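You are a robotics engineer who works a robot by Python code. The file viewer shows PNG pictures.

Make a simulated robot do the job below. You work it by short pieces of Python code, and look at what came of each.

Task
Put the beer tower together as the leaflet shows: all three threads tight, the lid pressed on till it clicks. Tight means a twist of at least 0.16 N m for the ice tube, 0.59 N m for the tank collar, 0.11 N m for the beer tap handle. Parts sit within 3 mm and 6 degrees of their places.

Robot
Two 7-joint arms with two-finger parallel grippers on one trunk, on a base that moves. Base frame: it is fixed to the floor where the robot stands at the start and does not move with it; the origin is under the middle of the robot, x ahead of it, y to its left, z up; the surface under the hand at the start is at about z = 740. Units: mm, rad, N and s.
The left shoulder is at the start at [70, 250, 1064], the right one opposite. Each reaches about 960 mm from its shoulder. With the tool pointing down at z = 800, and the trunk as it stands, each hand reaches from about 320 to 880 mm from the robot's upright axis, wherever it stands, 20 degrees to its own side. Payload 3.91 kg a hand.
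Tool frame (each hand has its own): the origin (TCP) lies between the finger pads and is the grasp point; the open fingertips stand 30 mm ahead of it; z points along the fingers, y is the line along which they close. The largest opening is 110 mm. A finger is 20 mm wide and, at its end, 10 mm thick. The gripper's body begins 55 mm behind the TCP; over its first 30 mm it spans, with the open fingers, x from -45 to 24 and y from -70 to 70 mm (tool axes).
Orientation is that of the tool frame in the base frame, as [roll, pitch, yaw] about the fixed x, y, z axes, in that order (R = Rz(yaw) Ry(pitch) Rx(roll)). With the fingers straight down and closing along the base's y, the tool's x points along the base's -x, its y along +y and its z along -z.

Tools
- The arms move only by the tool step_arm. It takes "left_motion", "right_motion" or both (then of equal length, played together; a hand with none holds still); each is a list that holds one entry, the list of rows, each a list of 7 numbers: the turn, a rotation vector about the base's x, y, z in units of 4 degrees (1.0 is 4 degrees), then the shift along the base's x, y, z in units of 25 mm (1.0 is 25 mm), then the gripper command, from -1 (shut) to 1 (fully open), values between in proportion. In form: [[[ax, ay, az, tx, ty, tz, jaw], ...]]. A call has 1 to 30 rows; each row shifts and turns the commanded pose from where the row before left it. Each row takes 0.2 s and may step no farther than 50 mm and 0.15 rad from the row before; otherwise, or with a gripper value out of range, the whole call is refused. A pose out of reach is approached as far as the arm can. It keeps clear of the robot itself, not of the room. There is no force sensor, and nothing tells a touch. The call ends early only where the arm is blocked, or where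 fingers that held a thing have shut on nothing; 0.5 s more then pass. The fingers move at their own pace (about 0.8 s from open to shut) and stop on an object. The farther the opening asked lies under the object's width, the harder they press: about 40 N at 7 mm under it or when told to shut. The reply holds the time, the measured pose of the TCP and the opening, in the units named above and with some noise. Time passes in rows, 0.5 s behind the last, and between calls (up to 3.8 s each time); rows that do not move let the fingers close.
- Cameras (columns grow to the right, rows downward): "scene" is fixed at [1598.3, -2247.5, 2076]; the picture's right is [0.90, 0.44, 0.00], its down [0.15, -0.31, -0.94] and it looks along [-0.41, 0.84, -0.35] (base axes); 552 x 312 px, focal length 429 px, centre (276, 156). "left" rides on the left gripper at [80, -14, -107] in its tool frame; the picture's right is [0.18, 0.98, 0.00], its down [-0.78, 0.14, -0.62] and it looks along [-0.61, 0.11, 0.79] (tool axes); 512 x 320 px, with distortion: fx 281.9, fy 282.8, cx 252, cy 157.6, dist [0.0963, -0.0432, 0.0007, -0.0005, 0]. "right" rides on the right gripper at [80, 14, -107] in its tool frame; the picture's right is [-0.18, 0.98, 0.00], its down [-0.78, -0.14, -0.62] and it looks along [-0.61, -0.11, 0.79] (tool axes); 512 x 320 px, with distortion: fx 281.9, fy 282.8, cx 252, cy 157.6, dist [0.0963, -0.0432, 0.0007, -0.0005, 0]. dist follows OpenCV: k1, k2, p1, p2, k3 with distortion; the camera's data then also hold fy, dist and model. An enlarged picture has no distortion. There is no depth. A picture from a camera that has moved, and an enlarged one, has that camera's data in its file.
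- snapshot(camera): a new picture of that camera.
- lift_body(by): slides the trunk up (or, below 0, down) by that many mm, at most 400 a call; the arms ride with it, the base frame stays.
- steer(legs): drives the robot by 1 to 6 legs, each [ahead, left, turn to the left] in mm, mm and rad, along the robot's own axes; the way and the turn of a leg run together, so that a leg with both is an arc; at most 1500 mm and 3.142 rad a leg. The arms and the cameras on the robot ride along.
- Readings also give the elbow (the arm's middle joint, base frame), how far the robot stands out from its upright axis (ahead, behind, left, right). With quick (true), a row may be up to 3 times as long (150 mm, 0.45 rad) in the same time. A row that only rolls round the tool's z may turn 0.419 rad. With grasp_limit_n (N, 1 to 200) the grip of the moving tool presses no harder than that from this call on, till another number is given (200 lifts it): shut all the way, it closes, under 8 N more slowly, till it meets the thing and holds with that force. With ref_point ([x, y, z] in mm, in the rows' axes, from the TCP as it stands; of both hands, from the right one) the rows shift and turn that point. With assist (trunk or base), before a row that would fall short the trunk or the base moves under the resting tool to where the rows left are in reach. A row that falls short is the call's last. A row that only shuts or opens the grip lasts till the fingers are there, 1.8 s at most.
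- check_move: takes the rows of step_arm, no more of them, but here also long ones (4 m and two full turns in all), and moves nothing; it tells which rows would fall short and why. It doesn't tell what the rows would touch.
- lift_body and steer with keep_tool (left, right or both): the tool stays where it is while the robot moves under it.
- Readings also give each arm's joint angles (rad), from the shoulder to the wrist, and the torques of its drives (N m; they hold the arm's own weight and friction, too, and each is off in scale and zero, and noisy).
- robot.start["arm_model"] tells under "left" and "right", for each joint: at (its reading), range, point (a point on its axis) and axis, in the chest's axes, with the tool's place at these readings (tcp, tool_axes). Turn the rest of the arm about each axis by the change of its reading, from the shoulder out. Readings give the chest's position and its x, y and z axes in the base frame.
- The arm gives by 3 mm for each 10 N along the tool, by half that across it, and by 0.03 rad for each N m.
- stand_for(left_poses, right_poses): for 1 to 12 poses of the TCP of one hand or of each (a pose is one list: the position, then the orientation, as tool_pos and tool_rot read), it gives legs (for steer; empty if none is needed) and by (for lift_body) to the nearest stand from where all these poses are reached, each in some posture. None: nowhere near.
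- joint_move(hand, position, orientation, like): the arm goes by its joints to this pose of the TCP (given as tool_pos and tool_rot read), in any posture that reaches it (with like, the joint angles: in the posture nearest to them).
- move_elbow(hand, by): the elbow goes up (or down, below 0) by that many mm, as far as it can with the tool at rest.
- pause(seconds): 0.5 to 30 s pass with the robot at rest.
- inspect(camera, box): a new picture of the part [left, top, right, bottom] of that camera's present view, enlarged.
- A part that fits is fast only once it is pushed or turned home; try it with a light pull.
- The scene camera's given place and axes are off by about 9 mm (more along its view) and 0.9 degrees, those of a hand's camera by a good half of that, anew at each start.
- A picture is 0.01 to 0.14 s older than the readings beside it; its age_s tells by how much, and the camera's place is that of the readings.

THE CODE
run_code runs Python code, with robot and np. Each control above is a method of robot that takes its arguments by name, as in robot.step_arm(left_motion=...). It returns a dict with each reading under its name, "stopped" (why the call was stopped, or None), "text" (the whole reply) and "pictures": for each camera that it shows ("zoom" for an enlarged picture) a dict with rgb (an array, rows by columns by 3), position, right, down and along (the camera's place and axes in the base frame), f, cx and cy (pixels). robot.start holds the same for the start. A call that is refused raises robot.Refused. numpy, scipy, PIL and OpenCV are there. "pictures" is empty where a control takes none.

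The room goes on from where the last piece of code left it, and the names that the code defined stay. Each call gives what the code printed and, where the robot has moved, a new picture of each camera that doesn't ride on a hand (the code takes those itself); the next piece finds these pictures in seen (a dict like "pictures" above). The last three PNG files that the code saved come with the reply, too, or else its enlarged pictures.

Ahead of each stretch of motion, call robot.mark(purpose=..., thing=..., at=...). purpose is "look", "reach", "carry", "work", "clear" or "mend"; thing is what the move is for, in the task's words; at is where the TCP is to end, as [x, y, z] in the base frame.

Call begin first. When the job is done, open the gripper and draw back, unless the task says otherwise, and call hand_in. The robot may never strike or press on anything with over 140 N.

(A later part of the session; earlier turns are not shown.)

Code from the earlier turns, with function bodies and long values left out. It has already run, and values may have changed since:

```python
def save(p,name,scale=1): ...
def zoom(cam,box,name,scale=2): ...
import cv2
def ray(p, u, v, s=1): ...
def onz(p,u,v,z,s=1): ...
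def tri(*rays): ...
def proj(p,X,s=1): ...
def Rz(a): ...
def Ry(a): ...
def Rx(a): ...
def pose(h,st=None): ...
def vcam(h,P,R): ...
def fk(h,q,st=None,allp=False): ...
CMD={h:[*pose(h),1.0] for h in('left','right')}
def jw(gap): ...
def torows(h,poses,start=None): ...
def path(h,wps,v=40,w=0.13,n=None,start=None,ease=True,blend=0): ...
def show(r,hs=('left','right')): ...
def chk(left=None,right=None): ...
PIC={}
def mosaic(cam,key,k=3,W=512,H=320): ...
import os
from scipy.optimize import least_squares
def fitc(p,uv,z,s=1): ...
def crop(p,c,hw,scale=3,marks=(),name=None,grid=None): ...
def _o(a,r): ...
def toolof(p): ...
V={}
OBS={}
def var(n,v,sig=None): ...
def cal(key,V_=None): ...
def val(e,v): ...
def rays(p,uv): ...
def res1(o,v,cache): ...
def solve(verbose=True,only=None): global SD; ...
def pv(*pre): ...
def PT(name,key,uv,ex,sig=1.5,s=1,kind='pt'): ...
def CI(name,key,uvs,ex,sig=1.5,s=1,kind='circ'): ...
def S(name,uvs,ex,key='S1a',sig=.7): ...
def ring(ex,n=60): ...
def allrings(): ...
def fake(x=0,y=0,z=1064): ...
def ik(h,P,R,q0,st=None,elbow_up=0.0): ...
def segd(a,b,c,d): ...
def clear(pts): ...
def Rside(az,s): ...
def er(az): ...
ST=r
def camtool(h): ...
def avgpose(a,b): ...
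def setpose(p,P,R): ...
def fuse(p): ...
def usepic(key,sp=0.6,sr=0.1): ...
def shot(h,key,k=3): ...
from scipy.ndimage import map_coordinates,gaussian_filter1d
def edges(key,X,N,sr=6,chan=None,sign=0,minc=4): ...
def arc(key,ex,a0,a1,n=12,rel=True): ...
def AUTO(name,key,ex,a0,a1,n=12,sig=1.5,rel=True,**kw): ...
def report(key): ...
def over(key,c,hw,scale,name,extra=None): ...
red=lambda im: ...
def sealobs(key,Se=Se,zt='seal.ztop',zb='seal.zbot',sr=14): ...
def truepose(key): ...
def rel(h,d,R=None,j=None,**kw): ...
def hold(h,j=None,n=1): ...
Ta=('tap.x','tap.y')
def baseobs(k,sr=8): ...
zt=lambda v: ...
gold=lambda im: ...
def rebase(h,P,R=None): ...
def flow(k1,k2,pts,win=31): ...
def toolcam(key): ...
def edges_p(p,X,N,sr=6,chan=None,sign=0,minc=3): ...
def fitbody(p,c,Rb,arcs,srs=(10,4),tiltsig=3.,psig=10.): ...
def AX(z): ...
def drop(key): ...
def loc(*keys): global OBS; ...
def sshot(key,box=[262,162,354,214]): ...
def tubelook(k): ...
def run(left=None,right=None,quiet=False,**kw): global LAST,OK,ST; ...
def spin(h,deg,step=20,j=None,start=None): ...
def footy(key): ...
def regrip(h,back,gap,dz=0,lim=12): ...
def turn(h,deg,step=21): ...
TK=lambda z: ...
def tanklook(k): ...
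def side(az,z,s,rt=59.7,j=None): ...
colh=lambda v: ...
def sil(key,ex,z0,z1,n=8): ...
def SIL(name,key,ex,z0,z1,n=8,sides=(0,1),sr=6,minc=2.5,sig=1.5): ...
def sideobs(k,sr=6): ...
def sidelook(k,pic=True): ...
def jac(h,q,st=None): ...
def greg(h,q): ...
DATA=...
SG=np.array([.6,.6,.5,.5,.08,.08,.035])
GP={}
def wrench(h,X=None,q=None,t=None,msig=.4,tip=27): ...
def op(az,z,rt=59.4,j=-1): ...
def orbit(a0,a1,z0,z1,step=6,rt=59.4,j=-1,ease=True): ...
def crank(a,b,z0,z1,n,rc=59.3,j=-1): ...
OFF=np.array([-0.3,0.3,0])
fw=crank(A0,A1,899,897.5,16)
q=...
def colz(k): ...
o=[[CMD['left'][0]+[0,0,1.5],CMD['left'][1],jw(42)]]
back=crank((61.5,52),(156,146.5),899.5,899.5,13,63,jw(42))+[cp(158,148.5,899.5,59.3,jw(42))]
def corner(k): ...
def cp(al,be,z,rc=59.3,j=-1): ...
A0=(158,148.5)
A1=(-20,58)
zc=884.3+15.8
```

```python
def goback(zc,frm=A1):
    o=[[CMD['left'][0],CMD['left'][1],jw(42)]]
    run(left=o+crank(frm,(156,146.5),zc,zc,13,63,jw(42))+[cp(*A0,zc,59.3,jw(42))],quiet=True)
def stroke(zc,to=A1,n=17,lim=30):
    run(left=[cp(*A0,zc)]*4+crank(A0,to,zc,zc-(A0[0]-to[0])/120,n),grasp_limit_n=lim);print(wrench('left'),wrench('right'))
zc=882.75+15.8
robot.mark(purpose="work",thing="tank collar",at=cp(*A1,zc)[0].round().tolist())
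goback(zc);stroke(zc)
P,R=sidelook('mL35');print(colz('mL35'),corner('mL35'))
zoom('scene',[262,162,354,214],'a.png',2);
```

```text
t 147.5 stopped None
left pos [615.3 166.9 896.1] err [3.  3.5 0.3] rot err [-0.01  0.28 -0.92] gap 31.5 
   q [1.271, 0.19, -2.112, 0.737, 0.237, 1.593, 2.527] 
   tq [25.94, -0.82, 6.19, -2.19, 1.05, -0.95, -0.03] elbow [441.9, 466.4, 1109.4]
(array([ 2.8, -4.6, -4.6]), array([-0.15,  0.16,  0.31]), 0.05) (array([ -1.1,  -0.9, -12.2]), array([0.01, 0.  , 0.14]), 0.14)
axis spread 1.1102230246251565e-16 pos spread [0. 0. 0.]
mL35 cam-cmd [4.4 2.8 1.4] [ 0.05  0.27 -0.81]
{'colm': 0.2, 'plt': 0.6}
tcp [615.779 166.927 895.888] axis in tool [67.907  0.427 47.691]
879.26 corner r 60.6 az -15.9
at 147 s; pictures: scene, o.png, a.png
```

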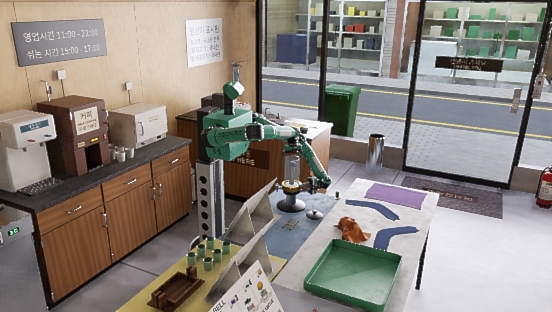

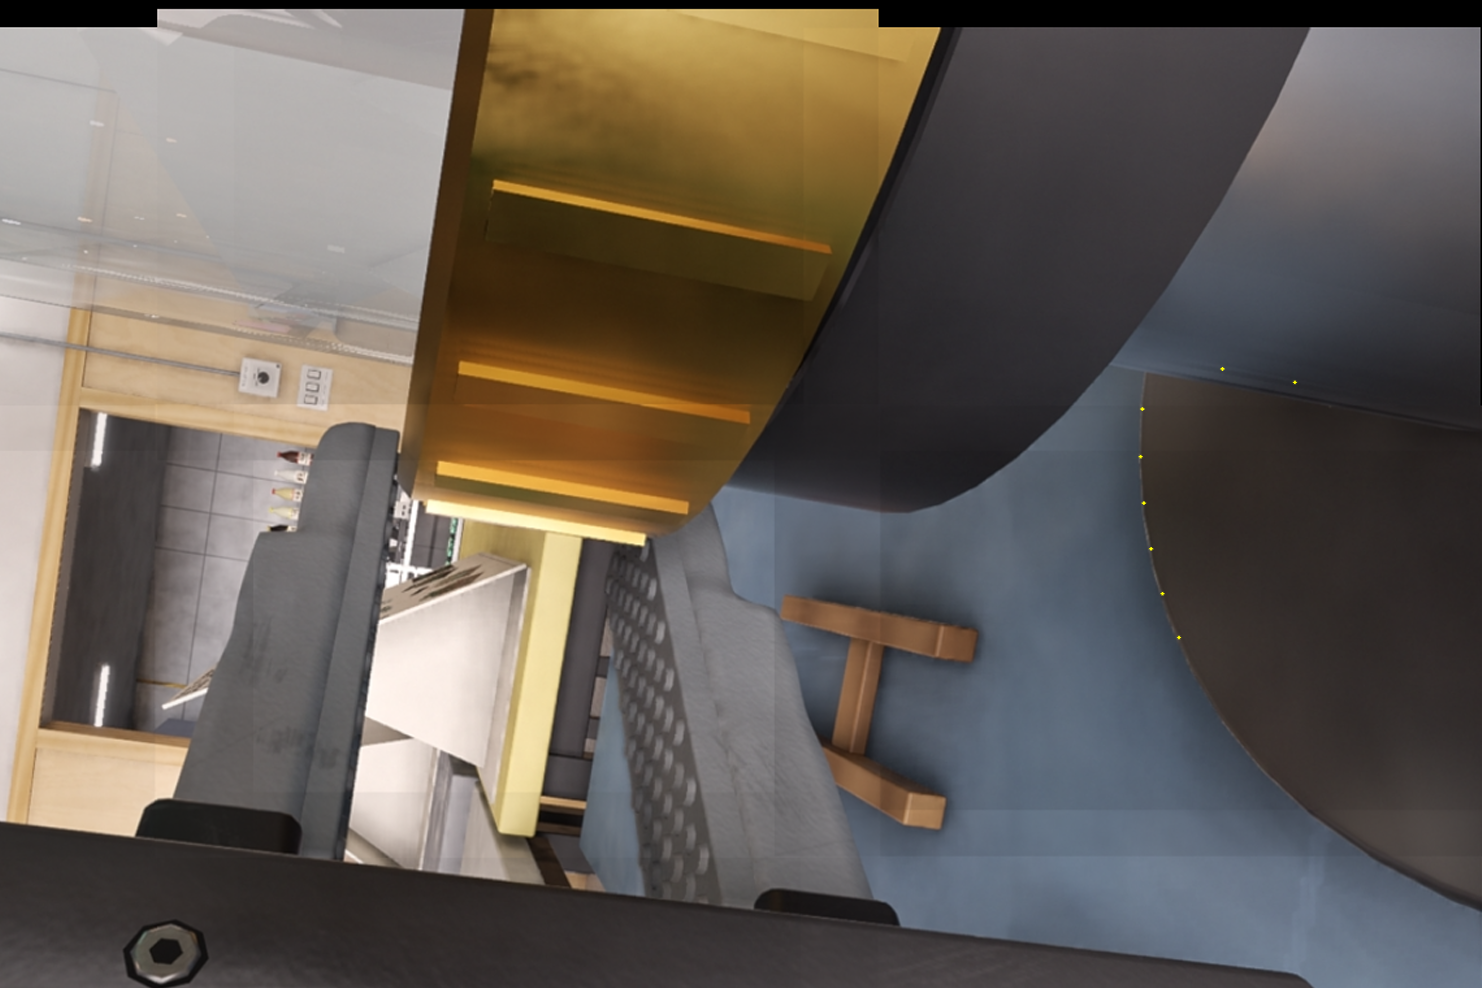

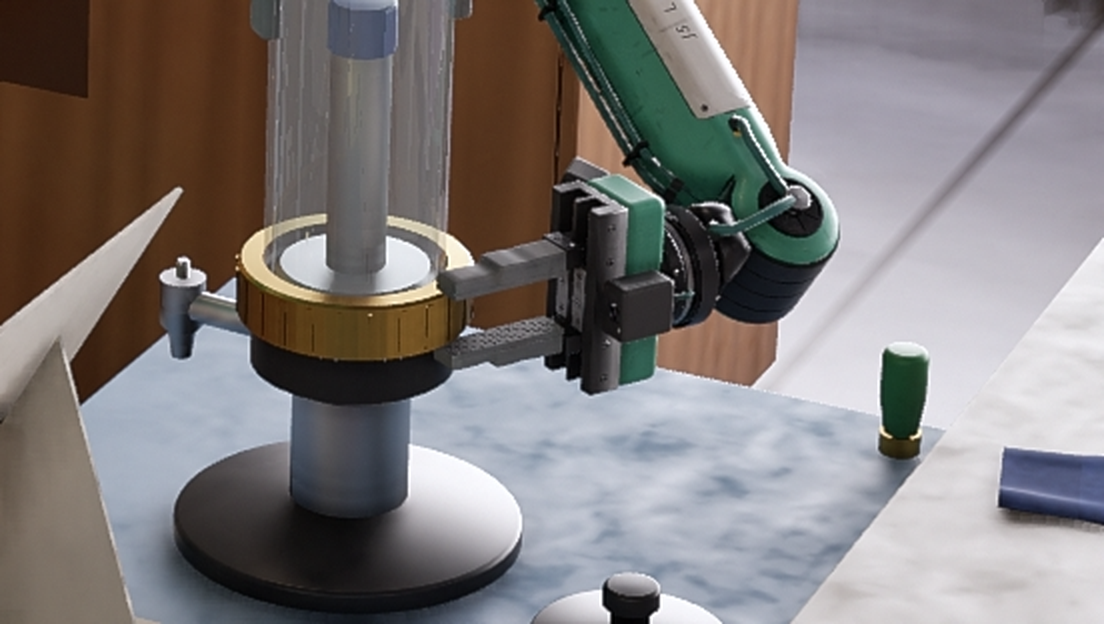

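```python
BASE0=(V['base.x'],V['base.y'],V['tap.x'],V['tap.y'])
def shift(k0,k1,box):
    a=cv2.GaussianBlur(cv2.cvtColor(PIC[k0]['rgb'],cv2.COLOR_RGB2GRAY).astype(np.float32),(0,0),.8);b=cv2.GaussianBlur(cv2.cvtColor(PIC[k1]['rgb'],cv2.COLOR_RGB2GRAY).astype(np.float32),(0,0),.8)
    yy,xx=np.mgrid[box[1]:box[3],box[0]:box[2]];A=a[yy,xx].ravel()
    f=least_squares(lambda x:map_coordinates(b,[yy.ravel()+x[1],xx.ravel()+x[0]],order=3,output=float)*x[2]+x[3]-A,[.3,.1,1,0],diff_step=1e-3,loss='soft_l1',f_scale=15);return f.x[:2]
def scenebase(key):
    s=sshot(key);p=cal(key)
    ref=shift('S1a',key,(430,165,475,235))
    d=shift('S1a',key,(80,255,268,310));X0=np.array([BASE0[0],BASE0[1],746]);X=onz(p,*(proj(p,X0)[0]+d),746)
    d2=shift('SmL16',key,(68,124,106,182));T0=np.array([BASE0[2],BASE0[3],865]);Tn=onz(p,*(proj(p,T0)[0]+d2),865)
    print('ref',ref.round(2),'plate',d.round(2),X[:2].round(1),'tap',d2.round(2),Tn[:2].round(1),'az',np.degrees(np.arctan2(*(Tn-X)[[1,0]])).round(1));return X,Tn
X,Tn=scenebase('S3')
k='mR20';m=shot('right',k);p=cal(k)
c,Rb,U1,e=fitbody(p,[X[0],X[1],1064.5],np.eye(3),[(0,18.9,90,270,24),(909.2-1064.5,42,-120,-40,12),(909.2-1064.5,42,40,120,12),(752.7-1064.5,99.3,95,125,6),(752.7-1064.5,99.3,-125,-95,6)],srs=(9,4),tiltsig=.1,psig=3);print('base',c,Rb[:,2],e)
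c2,Rb,U2,e=fitbody(p,[534,164.6,1093.7],np.eye(3),[(0,46.86,-110,110,40)],srs=(12,4),tiltsig=.1);print('tank',c2,e,'tcp',toolof(m)[0])
os.remove(k+'.png');crop(m,(760,350),(450,350),1.5,[(U1,(255,255,0)),(U2,(0,255,255))],'o.png');
```

```text
ref [0.   0.01] plate [ 1.78 -0.03] [534.6 164.8] tap [ 2.73 -0.8 ] [423.  174.1] az 175.2
axis spread 1.1102230246251565e-16 pos spread [0. 0. 0.]
mR20 cam-cmd [-0.   1.8  4.8] [ 0.09 -0.12 -0.17]
base [ 534.923  163.913 1065.045] [ 0.001 -0.001  1.   ] 0.4189388622641407
tank [ 533.865  164.915 1094.197] 0.3147953976503356 tcp [ 533.253  165.836 1083.746]
at 147 s; pictures: o.png
```

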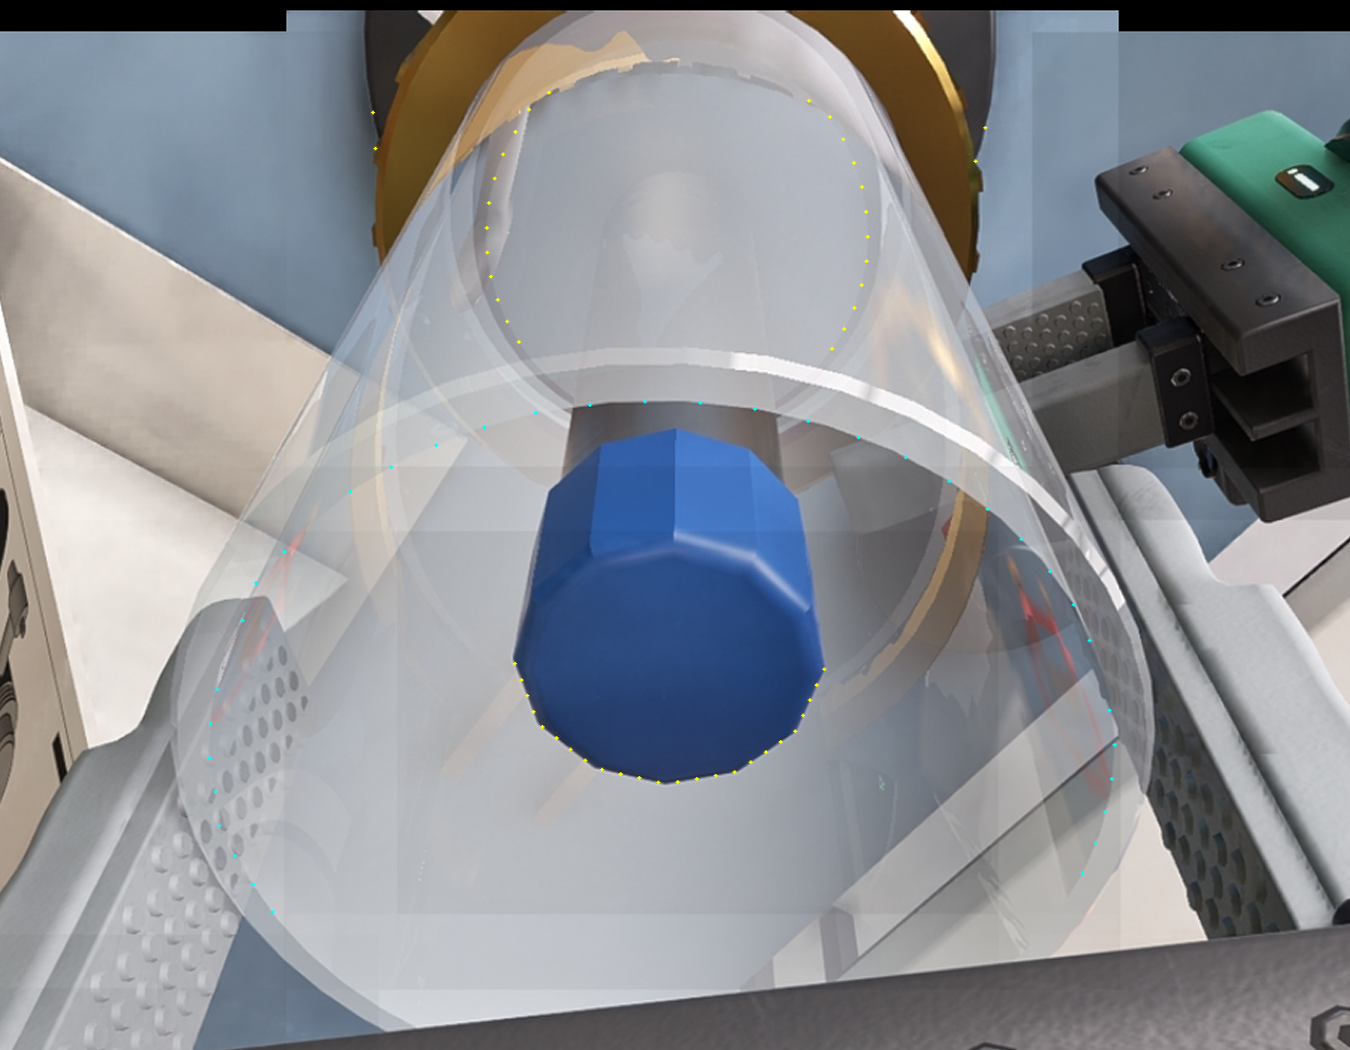

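```python
# last full fit with the base at its first place, to fix the tap's shape
k='mL33';usepic(k);sideobs(k,6);f=lambda u:np.array(u)/1.3+[380,0]
PT('tstud',k,f((810,261)),('tap.x','tap.y','tap.zstud'),2);CI('ttop',k,[f(u) for u in[(985,132),(1017,200),(890,440),(861,370),(965,355),(915,200)]],Ta+('tap.ztop','tap.r'),2)
solve(False);report(k);pv('tap','base.x','base.y','base.zh','han','lid')
OBS_OLD=dict(OBS);OBS={};V_OLD=dict(V)
TAPR=np.hypot(V['tap.x']-V['base.x'],V['tap.y']-V['base.y']);print(TAPR)
V['base.x'],V['base.y']=534.8,164.2
def relook(k):
    usepic(k);sideobs(k,10);loc(k);sideobs(k,4);loc(k);report(k);PIC[k]['fit']=cal(k);PIC[k]['true']=truepose(k);pv(k);drop(k);print(PIC[k]['true'][0],colz(k),corner(k))
relook('mL35')
```

```text
{'tubes': 1.5, 'colm': 0.6, 'h0': 0.1, 'plt': 1.2, 'tstud': 4.6, 'ttop': 4.6}
tap.x=421.27(0.35) tap.y=170.32(0.29) tap.zstud=884.12(0.43) tap.ztop=873.50(0.40) tap.r=12.91(0.08)
base.x=532.92(0.27)
base.y=163.65(0.26)
base.zh0=849.42(0.43) base.zh1=876.52(0.46)
han.x=778.35(0.56) han.y=419.25(0.52) han.ztop=805.24(0.75) han.r=13.96(0.58) han.rf=12.30(0.30)
lid.x=730.87(0.51) lid.y=102.45(0.54) lid.zknob=784.10(0.85) lid.r=55.17(0.34) lid.zr=752.93(1.25) lid.rk=15.69(0.54)
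111.85286403103468
{'colm': 2.0, 'h0': 0.4, 'plt': 0.6}
mL35.t0=0.44(0.33) mL35.r0=0.03(0.09) mL35.t1=-0.18(0.29) mL35.r1=0.01(0.06) mL35.t2=-0.38(0.52) mL35.r2=0.03(0.09)
[615.652 166.965 896.231] 879.96 corner r 58.7 az -16.8
at 147 s; pictures: none, as the robot has not moved
```

```python
zc=880.3+15.8
o=[[CMD['left'][0],CMD['left'][1],jw(42)]];A0=(157,147.5)
run(left=o+crank(A1,(155,145.5),zc,zc,14,64,jw(42))+[cp(*A0,zc,59.5,jw(42))],right=rel('right',(1.0,-.3,-5),n=3))
print(wrench('left'),wrench('right'))
P,R=sidelook('mL36');print(colz('mL36'),corner('mL36'));scenebase('S4');
```

```text
t 151.0 stopped None
left pos [458.4 213.4 896.1] err [ 0.2 -0.   1.3] rot err [ 0.06  0.52 -0.11] gap 42.5 
   q [0.227, 0.705, -1.138, 2.103, 2.021, 0.609, 0.054] 
   tq [9.11, 6.81, 4.69, 8.23, -0.64, 0.1, 0.01] elbow [147.9, 654.6, 928.0]
right pos [ 533.2  165.2 1084.7] err [-1.2  0.8 11.7] rot err [ 0.15  0.02 -0.13] gap 101.1 
   q [1.888, 0.286, -1.852, 1.733, -1.295, 1.342, -0.979] 
   tq [11.73, -0.82, -0.57, -0.47, -0.11, -0.26, -0.16] elbow [442.9, -185.6, 1353.1]
(array([-2.1,  3. ,  0.7]), array([-0.14, -0.04, -0.28]), -0.37) (array([  1.3,  -0.1, -24.4]), array([0.19, 0.21, 0.16]), 0.15)
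axis spread 1.1102230246251565e-16 pos spread [0. 0. 0.]
mL36 cam-cmd [ 1.1 -1.4  0.7] [ 0.16  0.59 -0.12]
{'tubes': 2.2, 'colm': 0.8, 'h0': 0.3, 'plt': 1.0}
tcp [458.271 212.912 895.539] axis in tool [-0.208 -0.863 90.713]
880.04 corner r 61.6 az 156.9
ref [ 0.01 -0.  ] plate [ 1.67 -0.01] [534.5 164.7] tap [ 2.52 -0.73] [422.9 173.8] az 175.3
at 151 s; pictures: scene, o.png
```

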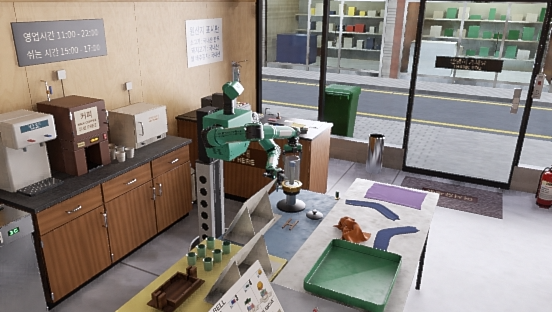

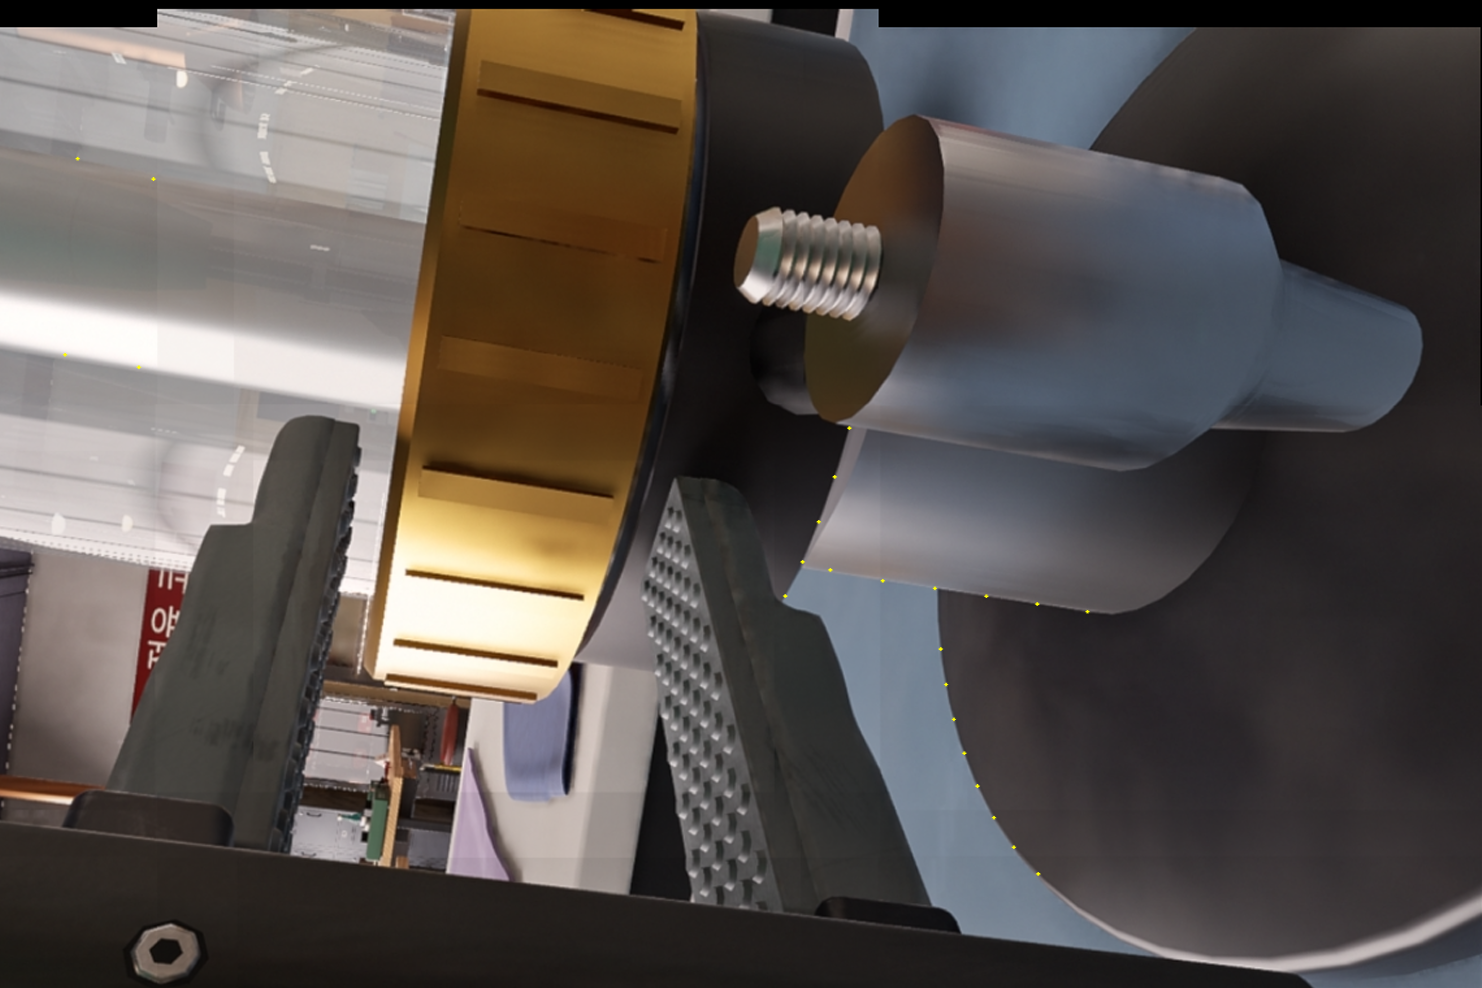

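```python
DATA['left']+=[([0.335,0.728,-1.271,2.117,2.026,0.717,0.099],[10.1,6.29,5.26,7.74,-0.67,0.15,-0.02]),(ST['left_joint angles'],ST['left_joint torques'])]
def gfit(h):
    A=np.vstack([greg(h,q)/SG[:,None] for q,t in DATA[h]]);b=np.concatenate([np.array(t)/SG for q,t in DATA[h]])
    GP[h]=np.linalg.lstsq(np.vstack([A,np.diag([0,0,0,1]+list(.5/SG))]),np.r_[b,np.zeros(11)],rcond=None)[0];print(h,GP[h],((A@GP[h]-b).reshape(-1,7)*SG).std(0))
gfit('left');print(wrench('left'))
zc=880.05+15.8;al=157
def lag():
    P,R=pose('left');return round(float((P-CMD['left'][0])@R[:,0]),1)
def cstep(d,n,pre=[],**kw):
    global al,zc
    run(left=pre+crank((al,al-9.5),(al-d,al-d-9.5),zc,zc-d/90,n,59.0),quiet=True,**kw);al-=d;zc-=d/90
    w=wrench('left');print('az',al,w,'lag',lag(),'gap',ST['left_finger_gap'],'tq',ST['left_joint torques'][4:],'right',wrench('right')[0]);return w[2]
robot.mark(purpose="work",thing="tank collar",at=cp(65,55,zc)[0].round().tolist())
M=cstep(32,6,[cp(al,al-9.5,zc,58.8)]*4,grasp_limit_n=20)
if M>-0.7: M=cstep(32,6)
if M>-0.7: M=cstep(28,6)
P,R=sidelook('mL37');print(colz('mL37'),corner('mL37'));scenebase('S5');
```

```text
left [34.862 12.134 11.552  0.248  0.058  0.619 -0.204 -0.632  0.013  0.033 -0.075] [0.329 0.311 0.183 0.248 0.044 0.029 0.036]
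(array([-1.4,  1.7,  0.5]), array([-0.09, -0.03, -0.14]), -0.19)
az 125 (array([ 4.9, -0.3, -3.5]), array([-0.06,  0.03, -0.22]), -0.49) lag -0.0 gap 31.5 tq [0.33, 0.35, 0.01] right [  0.2   0.3 -25. ]
az 93 (array([ 3.6, -1.5, -6.7]), array([0.07, 0.08, 0.36]), 0.13) lag -0.8 gap 31.5 tq [0.56, -1.1, 0.04] right [ -0.5   0.8 -24.4]
az 65 (array([ 3.3, -3.5, -6.9]), array([-0.06,  0.13,  0.1 ]), -0.2) lag -0.2 gap 31.5 tq [0.44, -1.04, 0.02] right [  0.1   0.9 -24.4]
axis spread 1.1102230246251565e-16 pos spread [0. 0. 0.]
mL37 cam-cmd [2.9 1.2 1.5] [-0.04  0.09 -0.56]
{'tubes': 1.3, 'colm': 1.2, 'h0': 0.9, 'plt': 1.0}
tcp [586.862 238.379 895.401] axis in tool [-0.091  0.233 90.625]
879.09 corner r 61.5 az 64.3
ref [-0.    0.01] plate [ 2.01 -0.33] [534.5 165.6] tap [ 2.74 -0.79] [423.  174.1] az 175.7
at 157 s; pictures: scene, o.png
```

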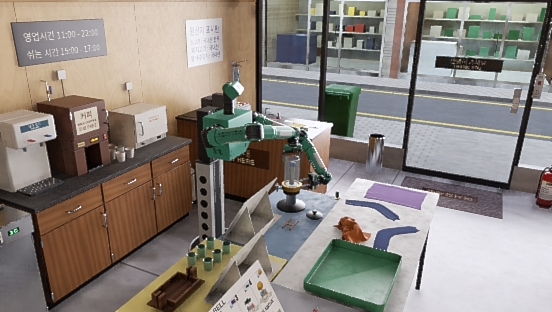

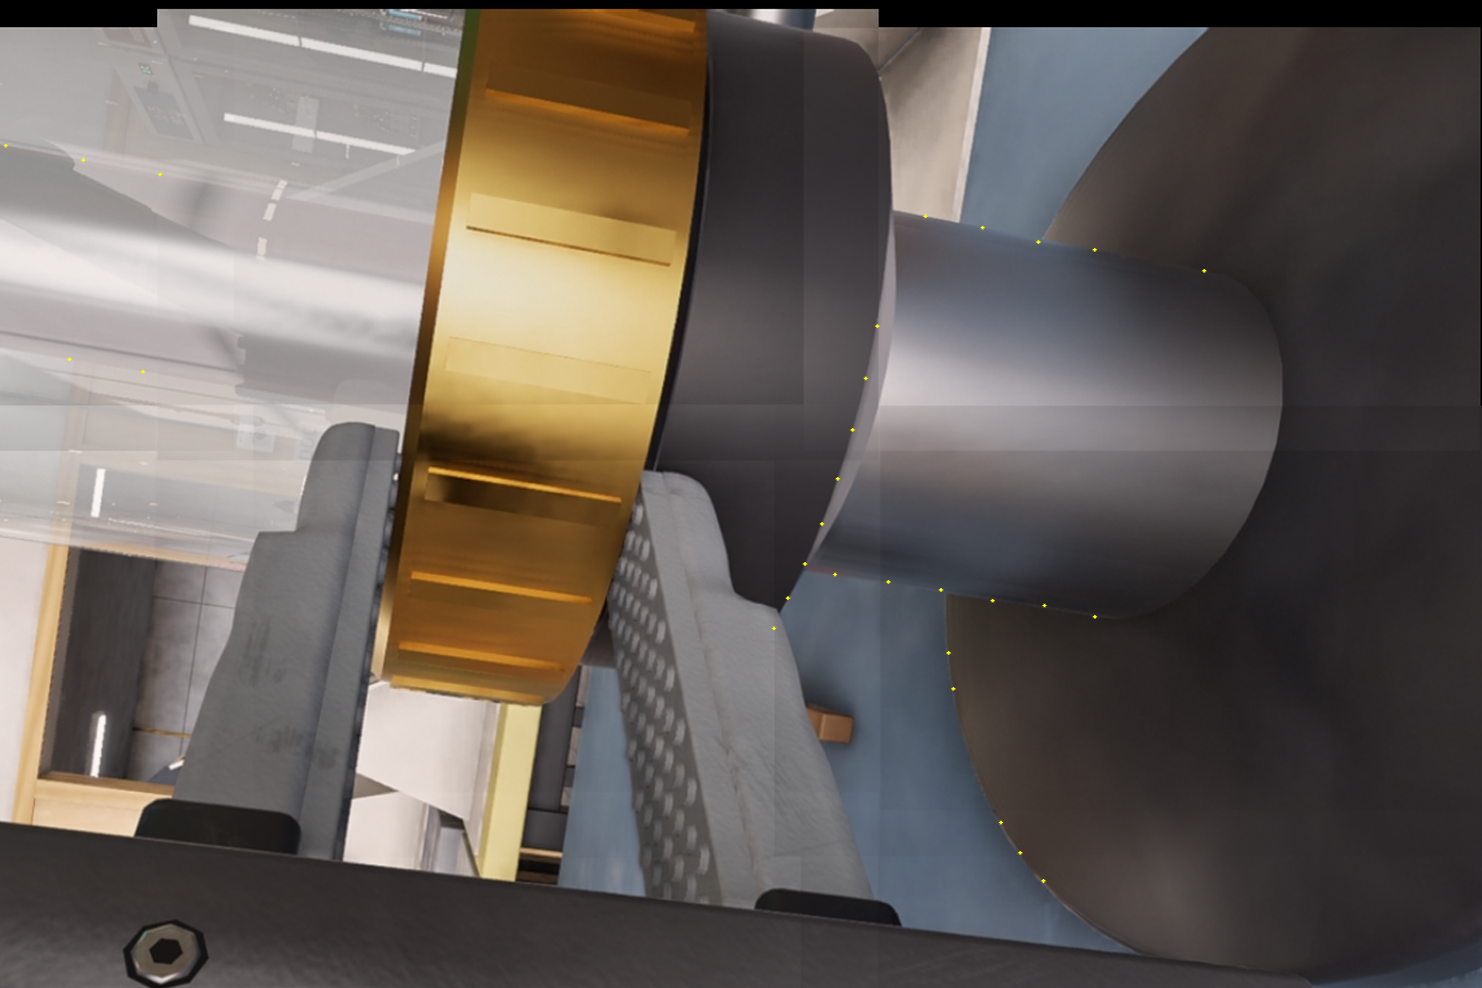

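```python
be=55.5;zc+=1.3
def ftan():
    w=wrench('left',msig=.15);t=er(al-90-(5 if be<al else 0));return round(float(w[0]@t),1),w
def cstep2(d,b2,n,pre=[],rc=59.3,**kw):
    global al,be,zc
    run(left=pre+crank((al,be),(al-d,b2),zc,zc-d/90,n,rc),quiet=True,**kw);al-=d;be=b2;zc-=d/90
    F,w=ftan();print('az',al,'Ft',F,w,'lag',((CMD['left'][0]-pose('left')[0])@er(al-90)).round(1),'gap',ST['left_finger_gap'],'tq',ST['left_joint torques'],'right',wrench('right')[0]);return F
robot.mark(purpose="work",thing="tank collar",at=cp(-20,57,zc)[0].round().tolist())
F=cstep2(30,55.5,4)
if F<9: F=cstep2(28,56,4)
if F<9: F=cstep2(27,57,4)
P,R=sidelook('mL38');print(colz('mL38'),corner('mL38'));scenebase('S6');
```

```text
az 35 Ft 6.3 (array([ 8.5, -1.7, -4.5]), array([0.04, 0.05, 0.04]), -0.3) lag -1.0 gap 31.7 tq [28.53, 2.56, 5.69, -4.17, 1.09, -1.35, 0.02] right [ -0.4  -0.  -23.5]
az 7 Ft 4.1 (array([ 5.7, -3.4, -4.2]), array([-0.03,  0.05,  0.02]), -0.24) lag 2.5 gap 31.6 tq [27.4, 0.14, 5.62, -3.69, 1.01, -1.05, -0.02] right [  0.4  -0.1 -23.9]
az -20 Ft 3.1 (array([-4. , -1.8, -3.1]), array([ 0.02, -0.02,  0.01]), -0.21) lag 2.5 gap 31.8 tq [25.35, -1.39, 4.24, -0.13, 0.03, 0.66, -0.06] right [  1.5  -0.4 -25. ]
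axis spread 1.1102230246251565e-16 pos spread [0. 0. 0.]
mL38 cam-cmd [3.8 1.6 0.9] [-0.01 -0.01 -0.2 ]
{'colm': 2.1, 'h0': 0.3, 'plt': 0.8}
tcp [618.35  164.706 894.921] axis in tool [69.527 -0.127 46.334]
878.28 corner r 61.7 az -18.0
ref [0.   0.01] plate [ 1.77 -0.02] [534.6 164.8] tap [ 2.75 -0.8 ] [423.  174.1] az 175.2
at 161 s; pictures: scene, o.png
```

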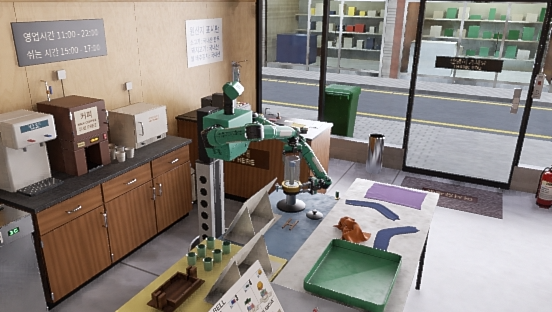

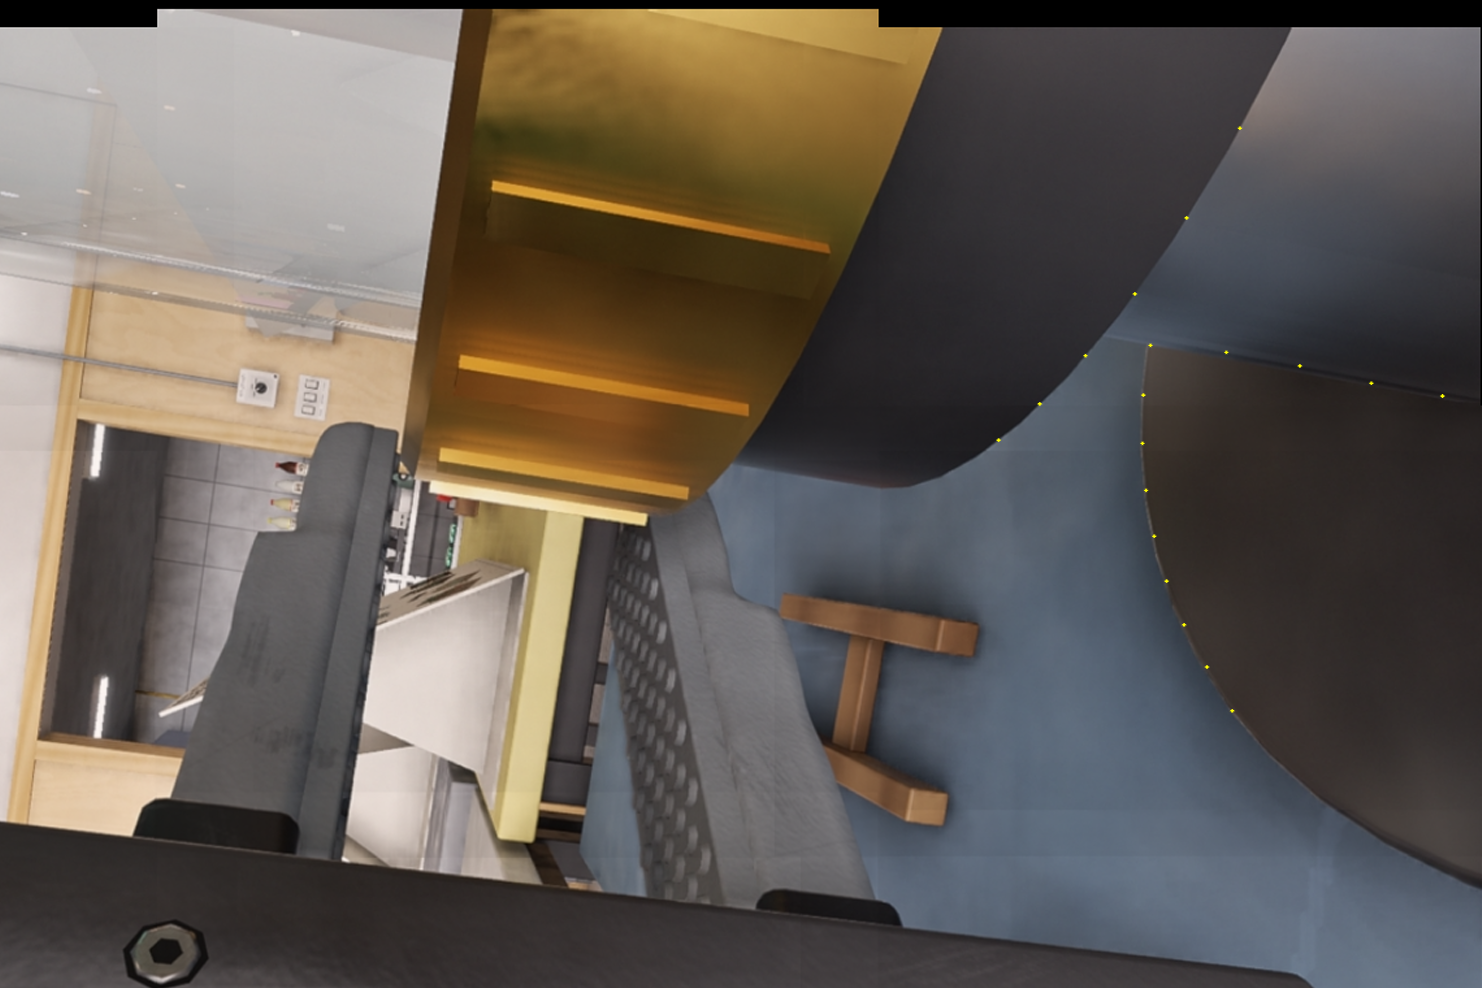

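```python
zc=878.3+15.8+.7
o=[[CMD['left'][0],CMD['left'][1],jw(42)]];A0=(157,147.5)
run(left=o+crank((al,be),(155,145.5),zc,zc,14,64,jw(42))+[cp(*A0,zc,58.9,jw(42))],quiet=True)
al,be=A0
robot.mark(purpose="work",thing="tank collar",at=cp(40,56,zc)[0].round().tolist())
F=cstep2(45,al-45-9.5,8,[cp(al,be,zc,58.9)]*4,rc=59)
if F<9: F=cstep2(25,al-25-9.5,5,rc=59)
if F<9: F=cstep2(18,al-18-9.5,4,rc=59)
P,R=sidelook('mL39');print(colz('mL39'),corner('mL39'));scenebase('S7');
```

```text
az 112 Ft 1.7 (array([ 2.4, -2.2, -3.5]), array([-0.05, -0.03,  0.04]), -0.08) lag 0.3 gap 31.9 tq [17.13, 4.54, 7.53, 1.92, 0.38, 0.19, -0.08] right [  0.5   1.3 -24.8]
az 87 Ft 3.1 (array([ 2.5, -4.2, -3.3]), array([-0.09, -0.03,  0.1 ]), -0.11) lag -1.2 gap 31.9 tq [22.03, 1.45, 8.13, 0.25, 0.84, -0.26, -0.11] right [  0.6   1.5 -24.6]
az 69 Ft -0.5 (array([-1.6, -2.1,  0.4]), array([ 0.09,  0.01, -0.03]), -0.01) lag -1.2 gap 31.9 tq [26.23, 0.44, 7.41, -0.01, 0.75, 0.77, 0.01] right [  0.9   0.4 -24.8]
axis spread 2.220446049250313e-16 pos spread [0. 0. 0.]
mL39 cam-cmd [1.  0.4 0.9] [ 0.07  0.13 -0.26]
{'tubes': 1.8, 'colm': 1.2, 'h0': 0.2, 'plt': 0.8}
tcp [580.318 242.231 893.653] axis in tool [-0.858  0.061 90.333]
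877.36 corner r 61.3 az 69.4
ref [-0.01  0.  ] plate [ 2.09 -0.44] [534.5 165.9] tap [ 2.74 -0.8 ] [423.  174.1] az 175.8
at 170 s; pictures: scene, o.png
```

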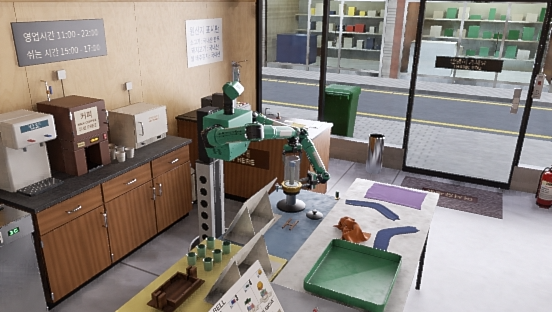

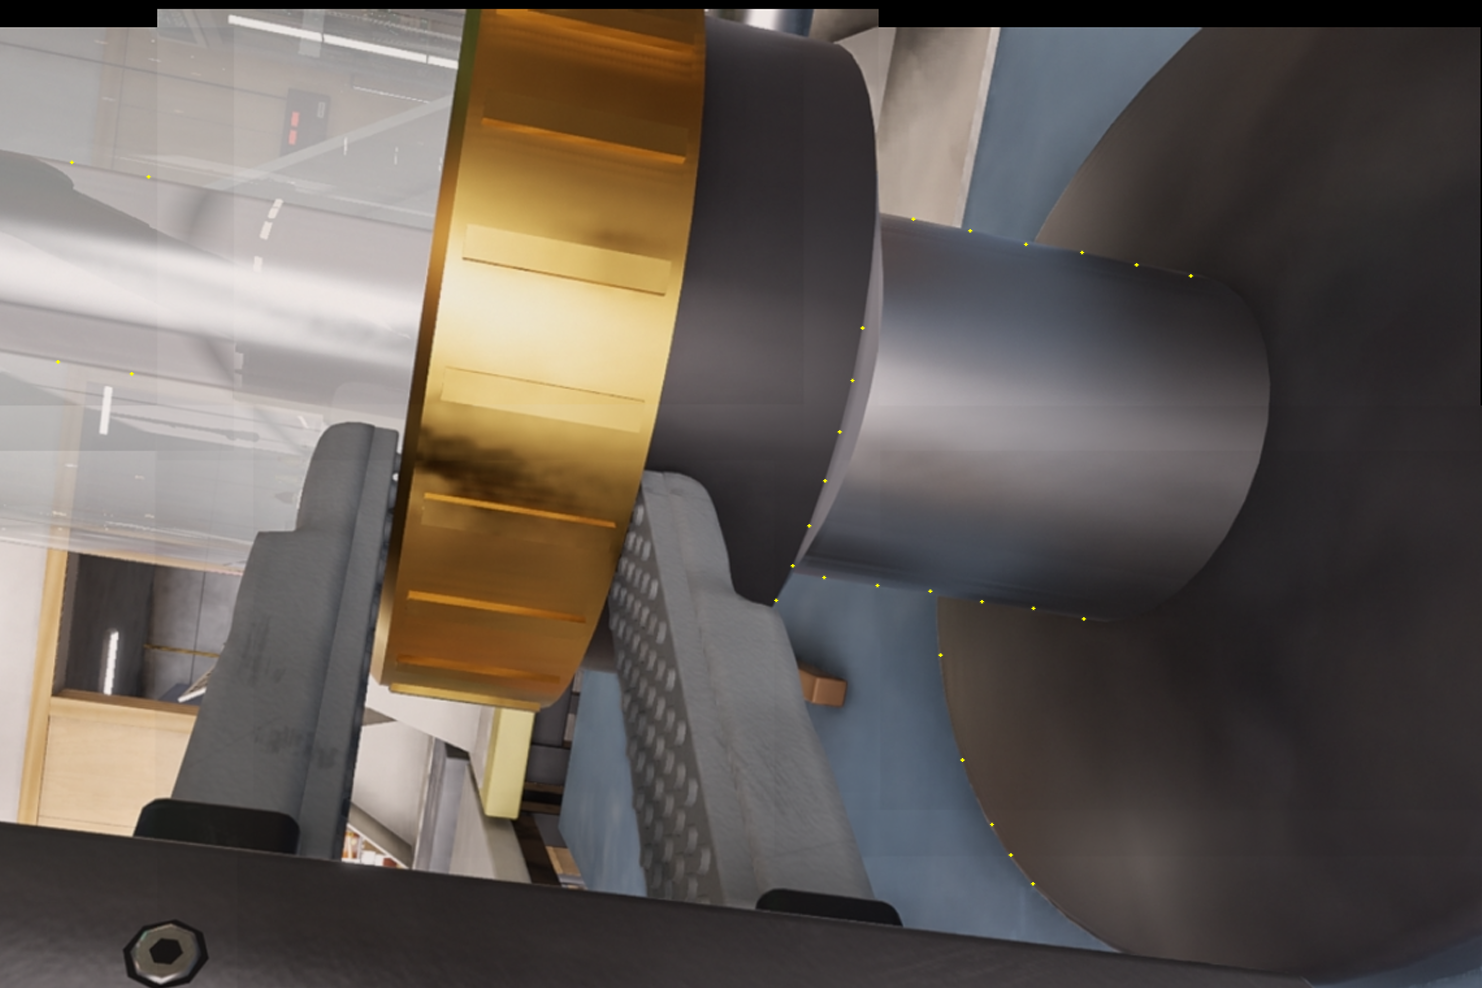

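```python
robot.mark(purpose="work",thing="tank collar",at=cp(-15,57,zc)[0].round().tolist())
F=cstep2(22,55.5,4)
if F<9: F=cstep2(22,55.5,4)
if F<9: F=cstep2(22,56,4)
if F<9: F=cstep2(22,57,4)
P,R=sidelook('mL40');print(colz('mL40'),corner('mL40'));scenebase('S8');
```

```text
az 47 Ft 3.6 (array([ 3.5, -1.5, -0.4]), array([ 0.01, -0.02,  0.  ]), -0.21) lag 0.1 gap 32.0 tq [28.59, 1.13, 6.71, -2.68, 1.25, -0.04, -0.06] right [  0.2  -0.  -24.4]
az 25 Ft 8.0 (array([ 7.9, -5.1, -4.2]), array([0.01, 0.11, 0.01]), -0.49) lag 1.2 gap 31.9 tq [27.75, -0.51, 6.38, -4.36, 1.35, -1.5, 0.05] right [ -0.3   0.6 -24.6]
az 3 Ft 3.8 (array([ 5.6, -3.5, -3.6]), array([-0.06, -0.03,  0.02]), -0.23) lag 1.8 gap 32.0 tq [27.95, 0.05, 5.79, -3.41, 1.1, -0.99, -0.11] right [ -0.   -0.3 -24.2]
az -19 Ft 3.1 (array([ 3.8, -4.6, -1.5]), array([-0.02, -0.03,  0.01]), -0.2) lag 0.2 gap 31.9 tq [28.55, -1.14, 6.61, -2.42, 1.32, -0.59, -0.09] right [  0.7   0.9 -24.4]
axis spread 1.1102230246251565e-16 pos spread [0. 0. 0.]
mL40 cam-cmd [1.7 0.6 1.8] [ 0.08  0.06 -0.75]
{'colm': 1.9, 'plt': 0.6, 'h0': 0.5}
tcp [616.289 165.276 892.688] axis in tool [67.083  0.11  46.276]
876.44 corner r 59.4 az -17.9
ref [0.   0.01] plate [ 1.78 -0.01] [534.6 164.7] tap [ 2.77 -0.81] [423.  174.1] az 175.2
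at 175 s; pictures: scene, o.png
```

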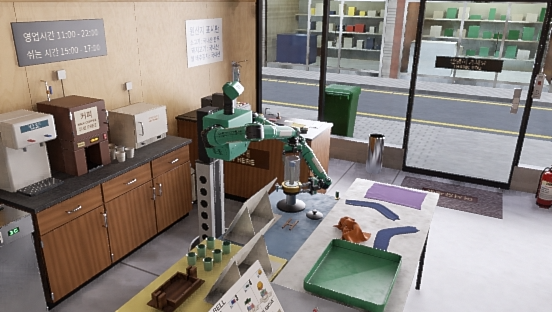

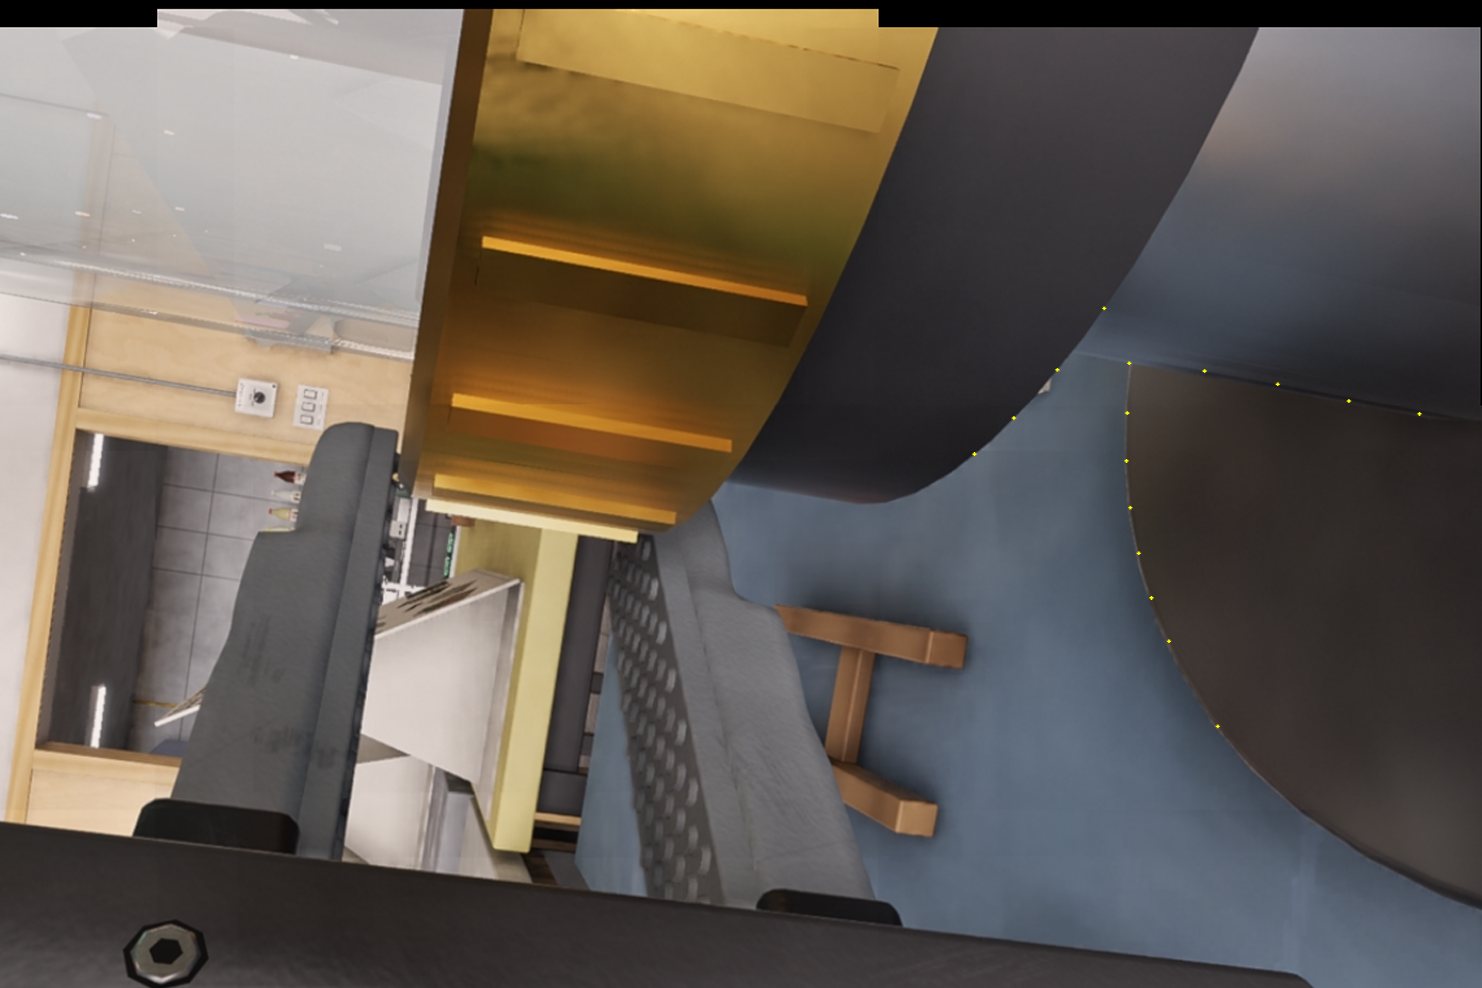

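```python
def nextstroke(zb):
    global zc,al,be
    zc=zb+15.8+1.0
    o=[[CMD['left'][0],CMD['left'][1],jw(42)]];A0=(156,146.5)
    run(left=o+crank((al,be),(154,144.5),zc,zc,14,64,jw(42))+[cp(*A0,zc,58.9,jw(42))],quiet=True)
    al,be=A0
    robot.mark(purpose="work",thing="tank collar",at=cp(-19,57,zc)[0].round().tolist())
    F=cstep2(32,al-32-9.5,6,[cp(al,be,zc,58.9)]*4,rc=59)
    if F<9.5: F=cstep2(30,al-30-9.5,5,rc=59)
    if F<9.5: F=cstep2(29,al-29-9.5,5,rc=59)
    for b in(55.5,56,57):
        if F<9.5: F=cstep2(28,b,4)
nextstroke(876.44)
P,R=sidelook('mL41');print(colz('mL41'),corner('mL41'));scenebase('S9');
```

```text
az 124 Ft 15.8 (array([15.3,  4.9, -3.3]), array([-0.1 ,  0.07,  0.02]), -0.95) lag 7.7 gap 32.1 tq [18.75, 12.2, 11.68, -3.3, 1.58, 0.19, 0.05] right [ -2.4  -0.5 -23. ]
axis spread 2.220446049250313e-16 pos spread [0. 0. 0.]
mL41 cam-cmd [-4.8 -4.5  1.1] [ 0.04  0.09 -1.21]
{'tubes': 1.0, 'colm': 1.1, 'h0': 0.5, 'plt': 0.5}
tcp [491.183 241.735 892.385] axis in tool [-9.462 -0.187 88.456]
876.14 corner r 61.6 az 131.7
ref [ 0.01 -0.  ] plate [1.62 0.05] [534.5 164.5] tap [ 2.87 -0.98] [422.9 174.6] az 174.8
at 183 s; pictures: scene, o.png
```

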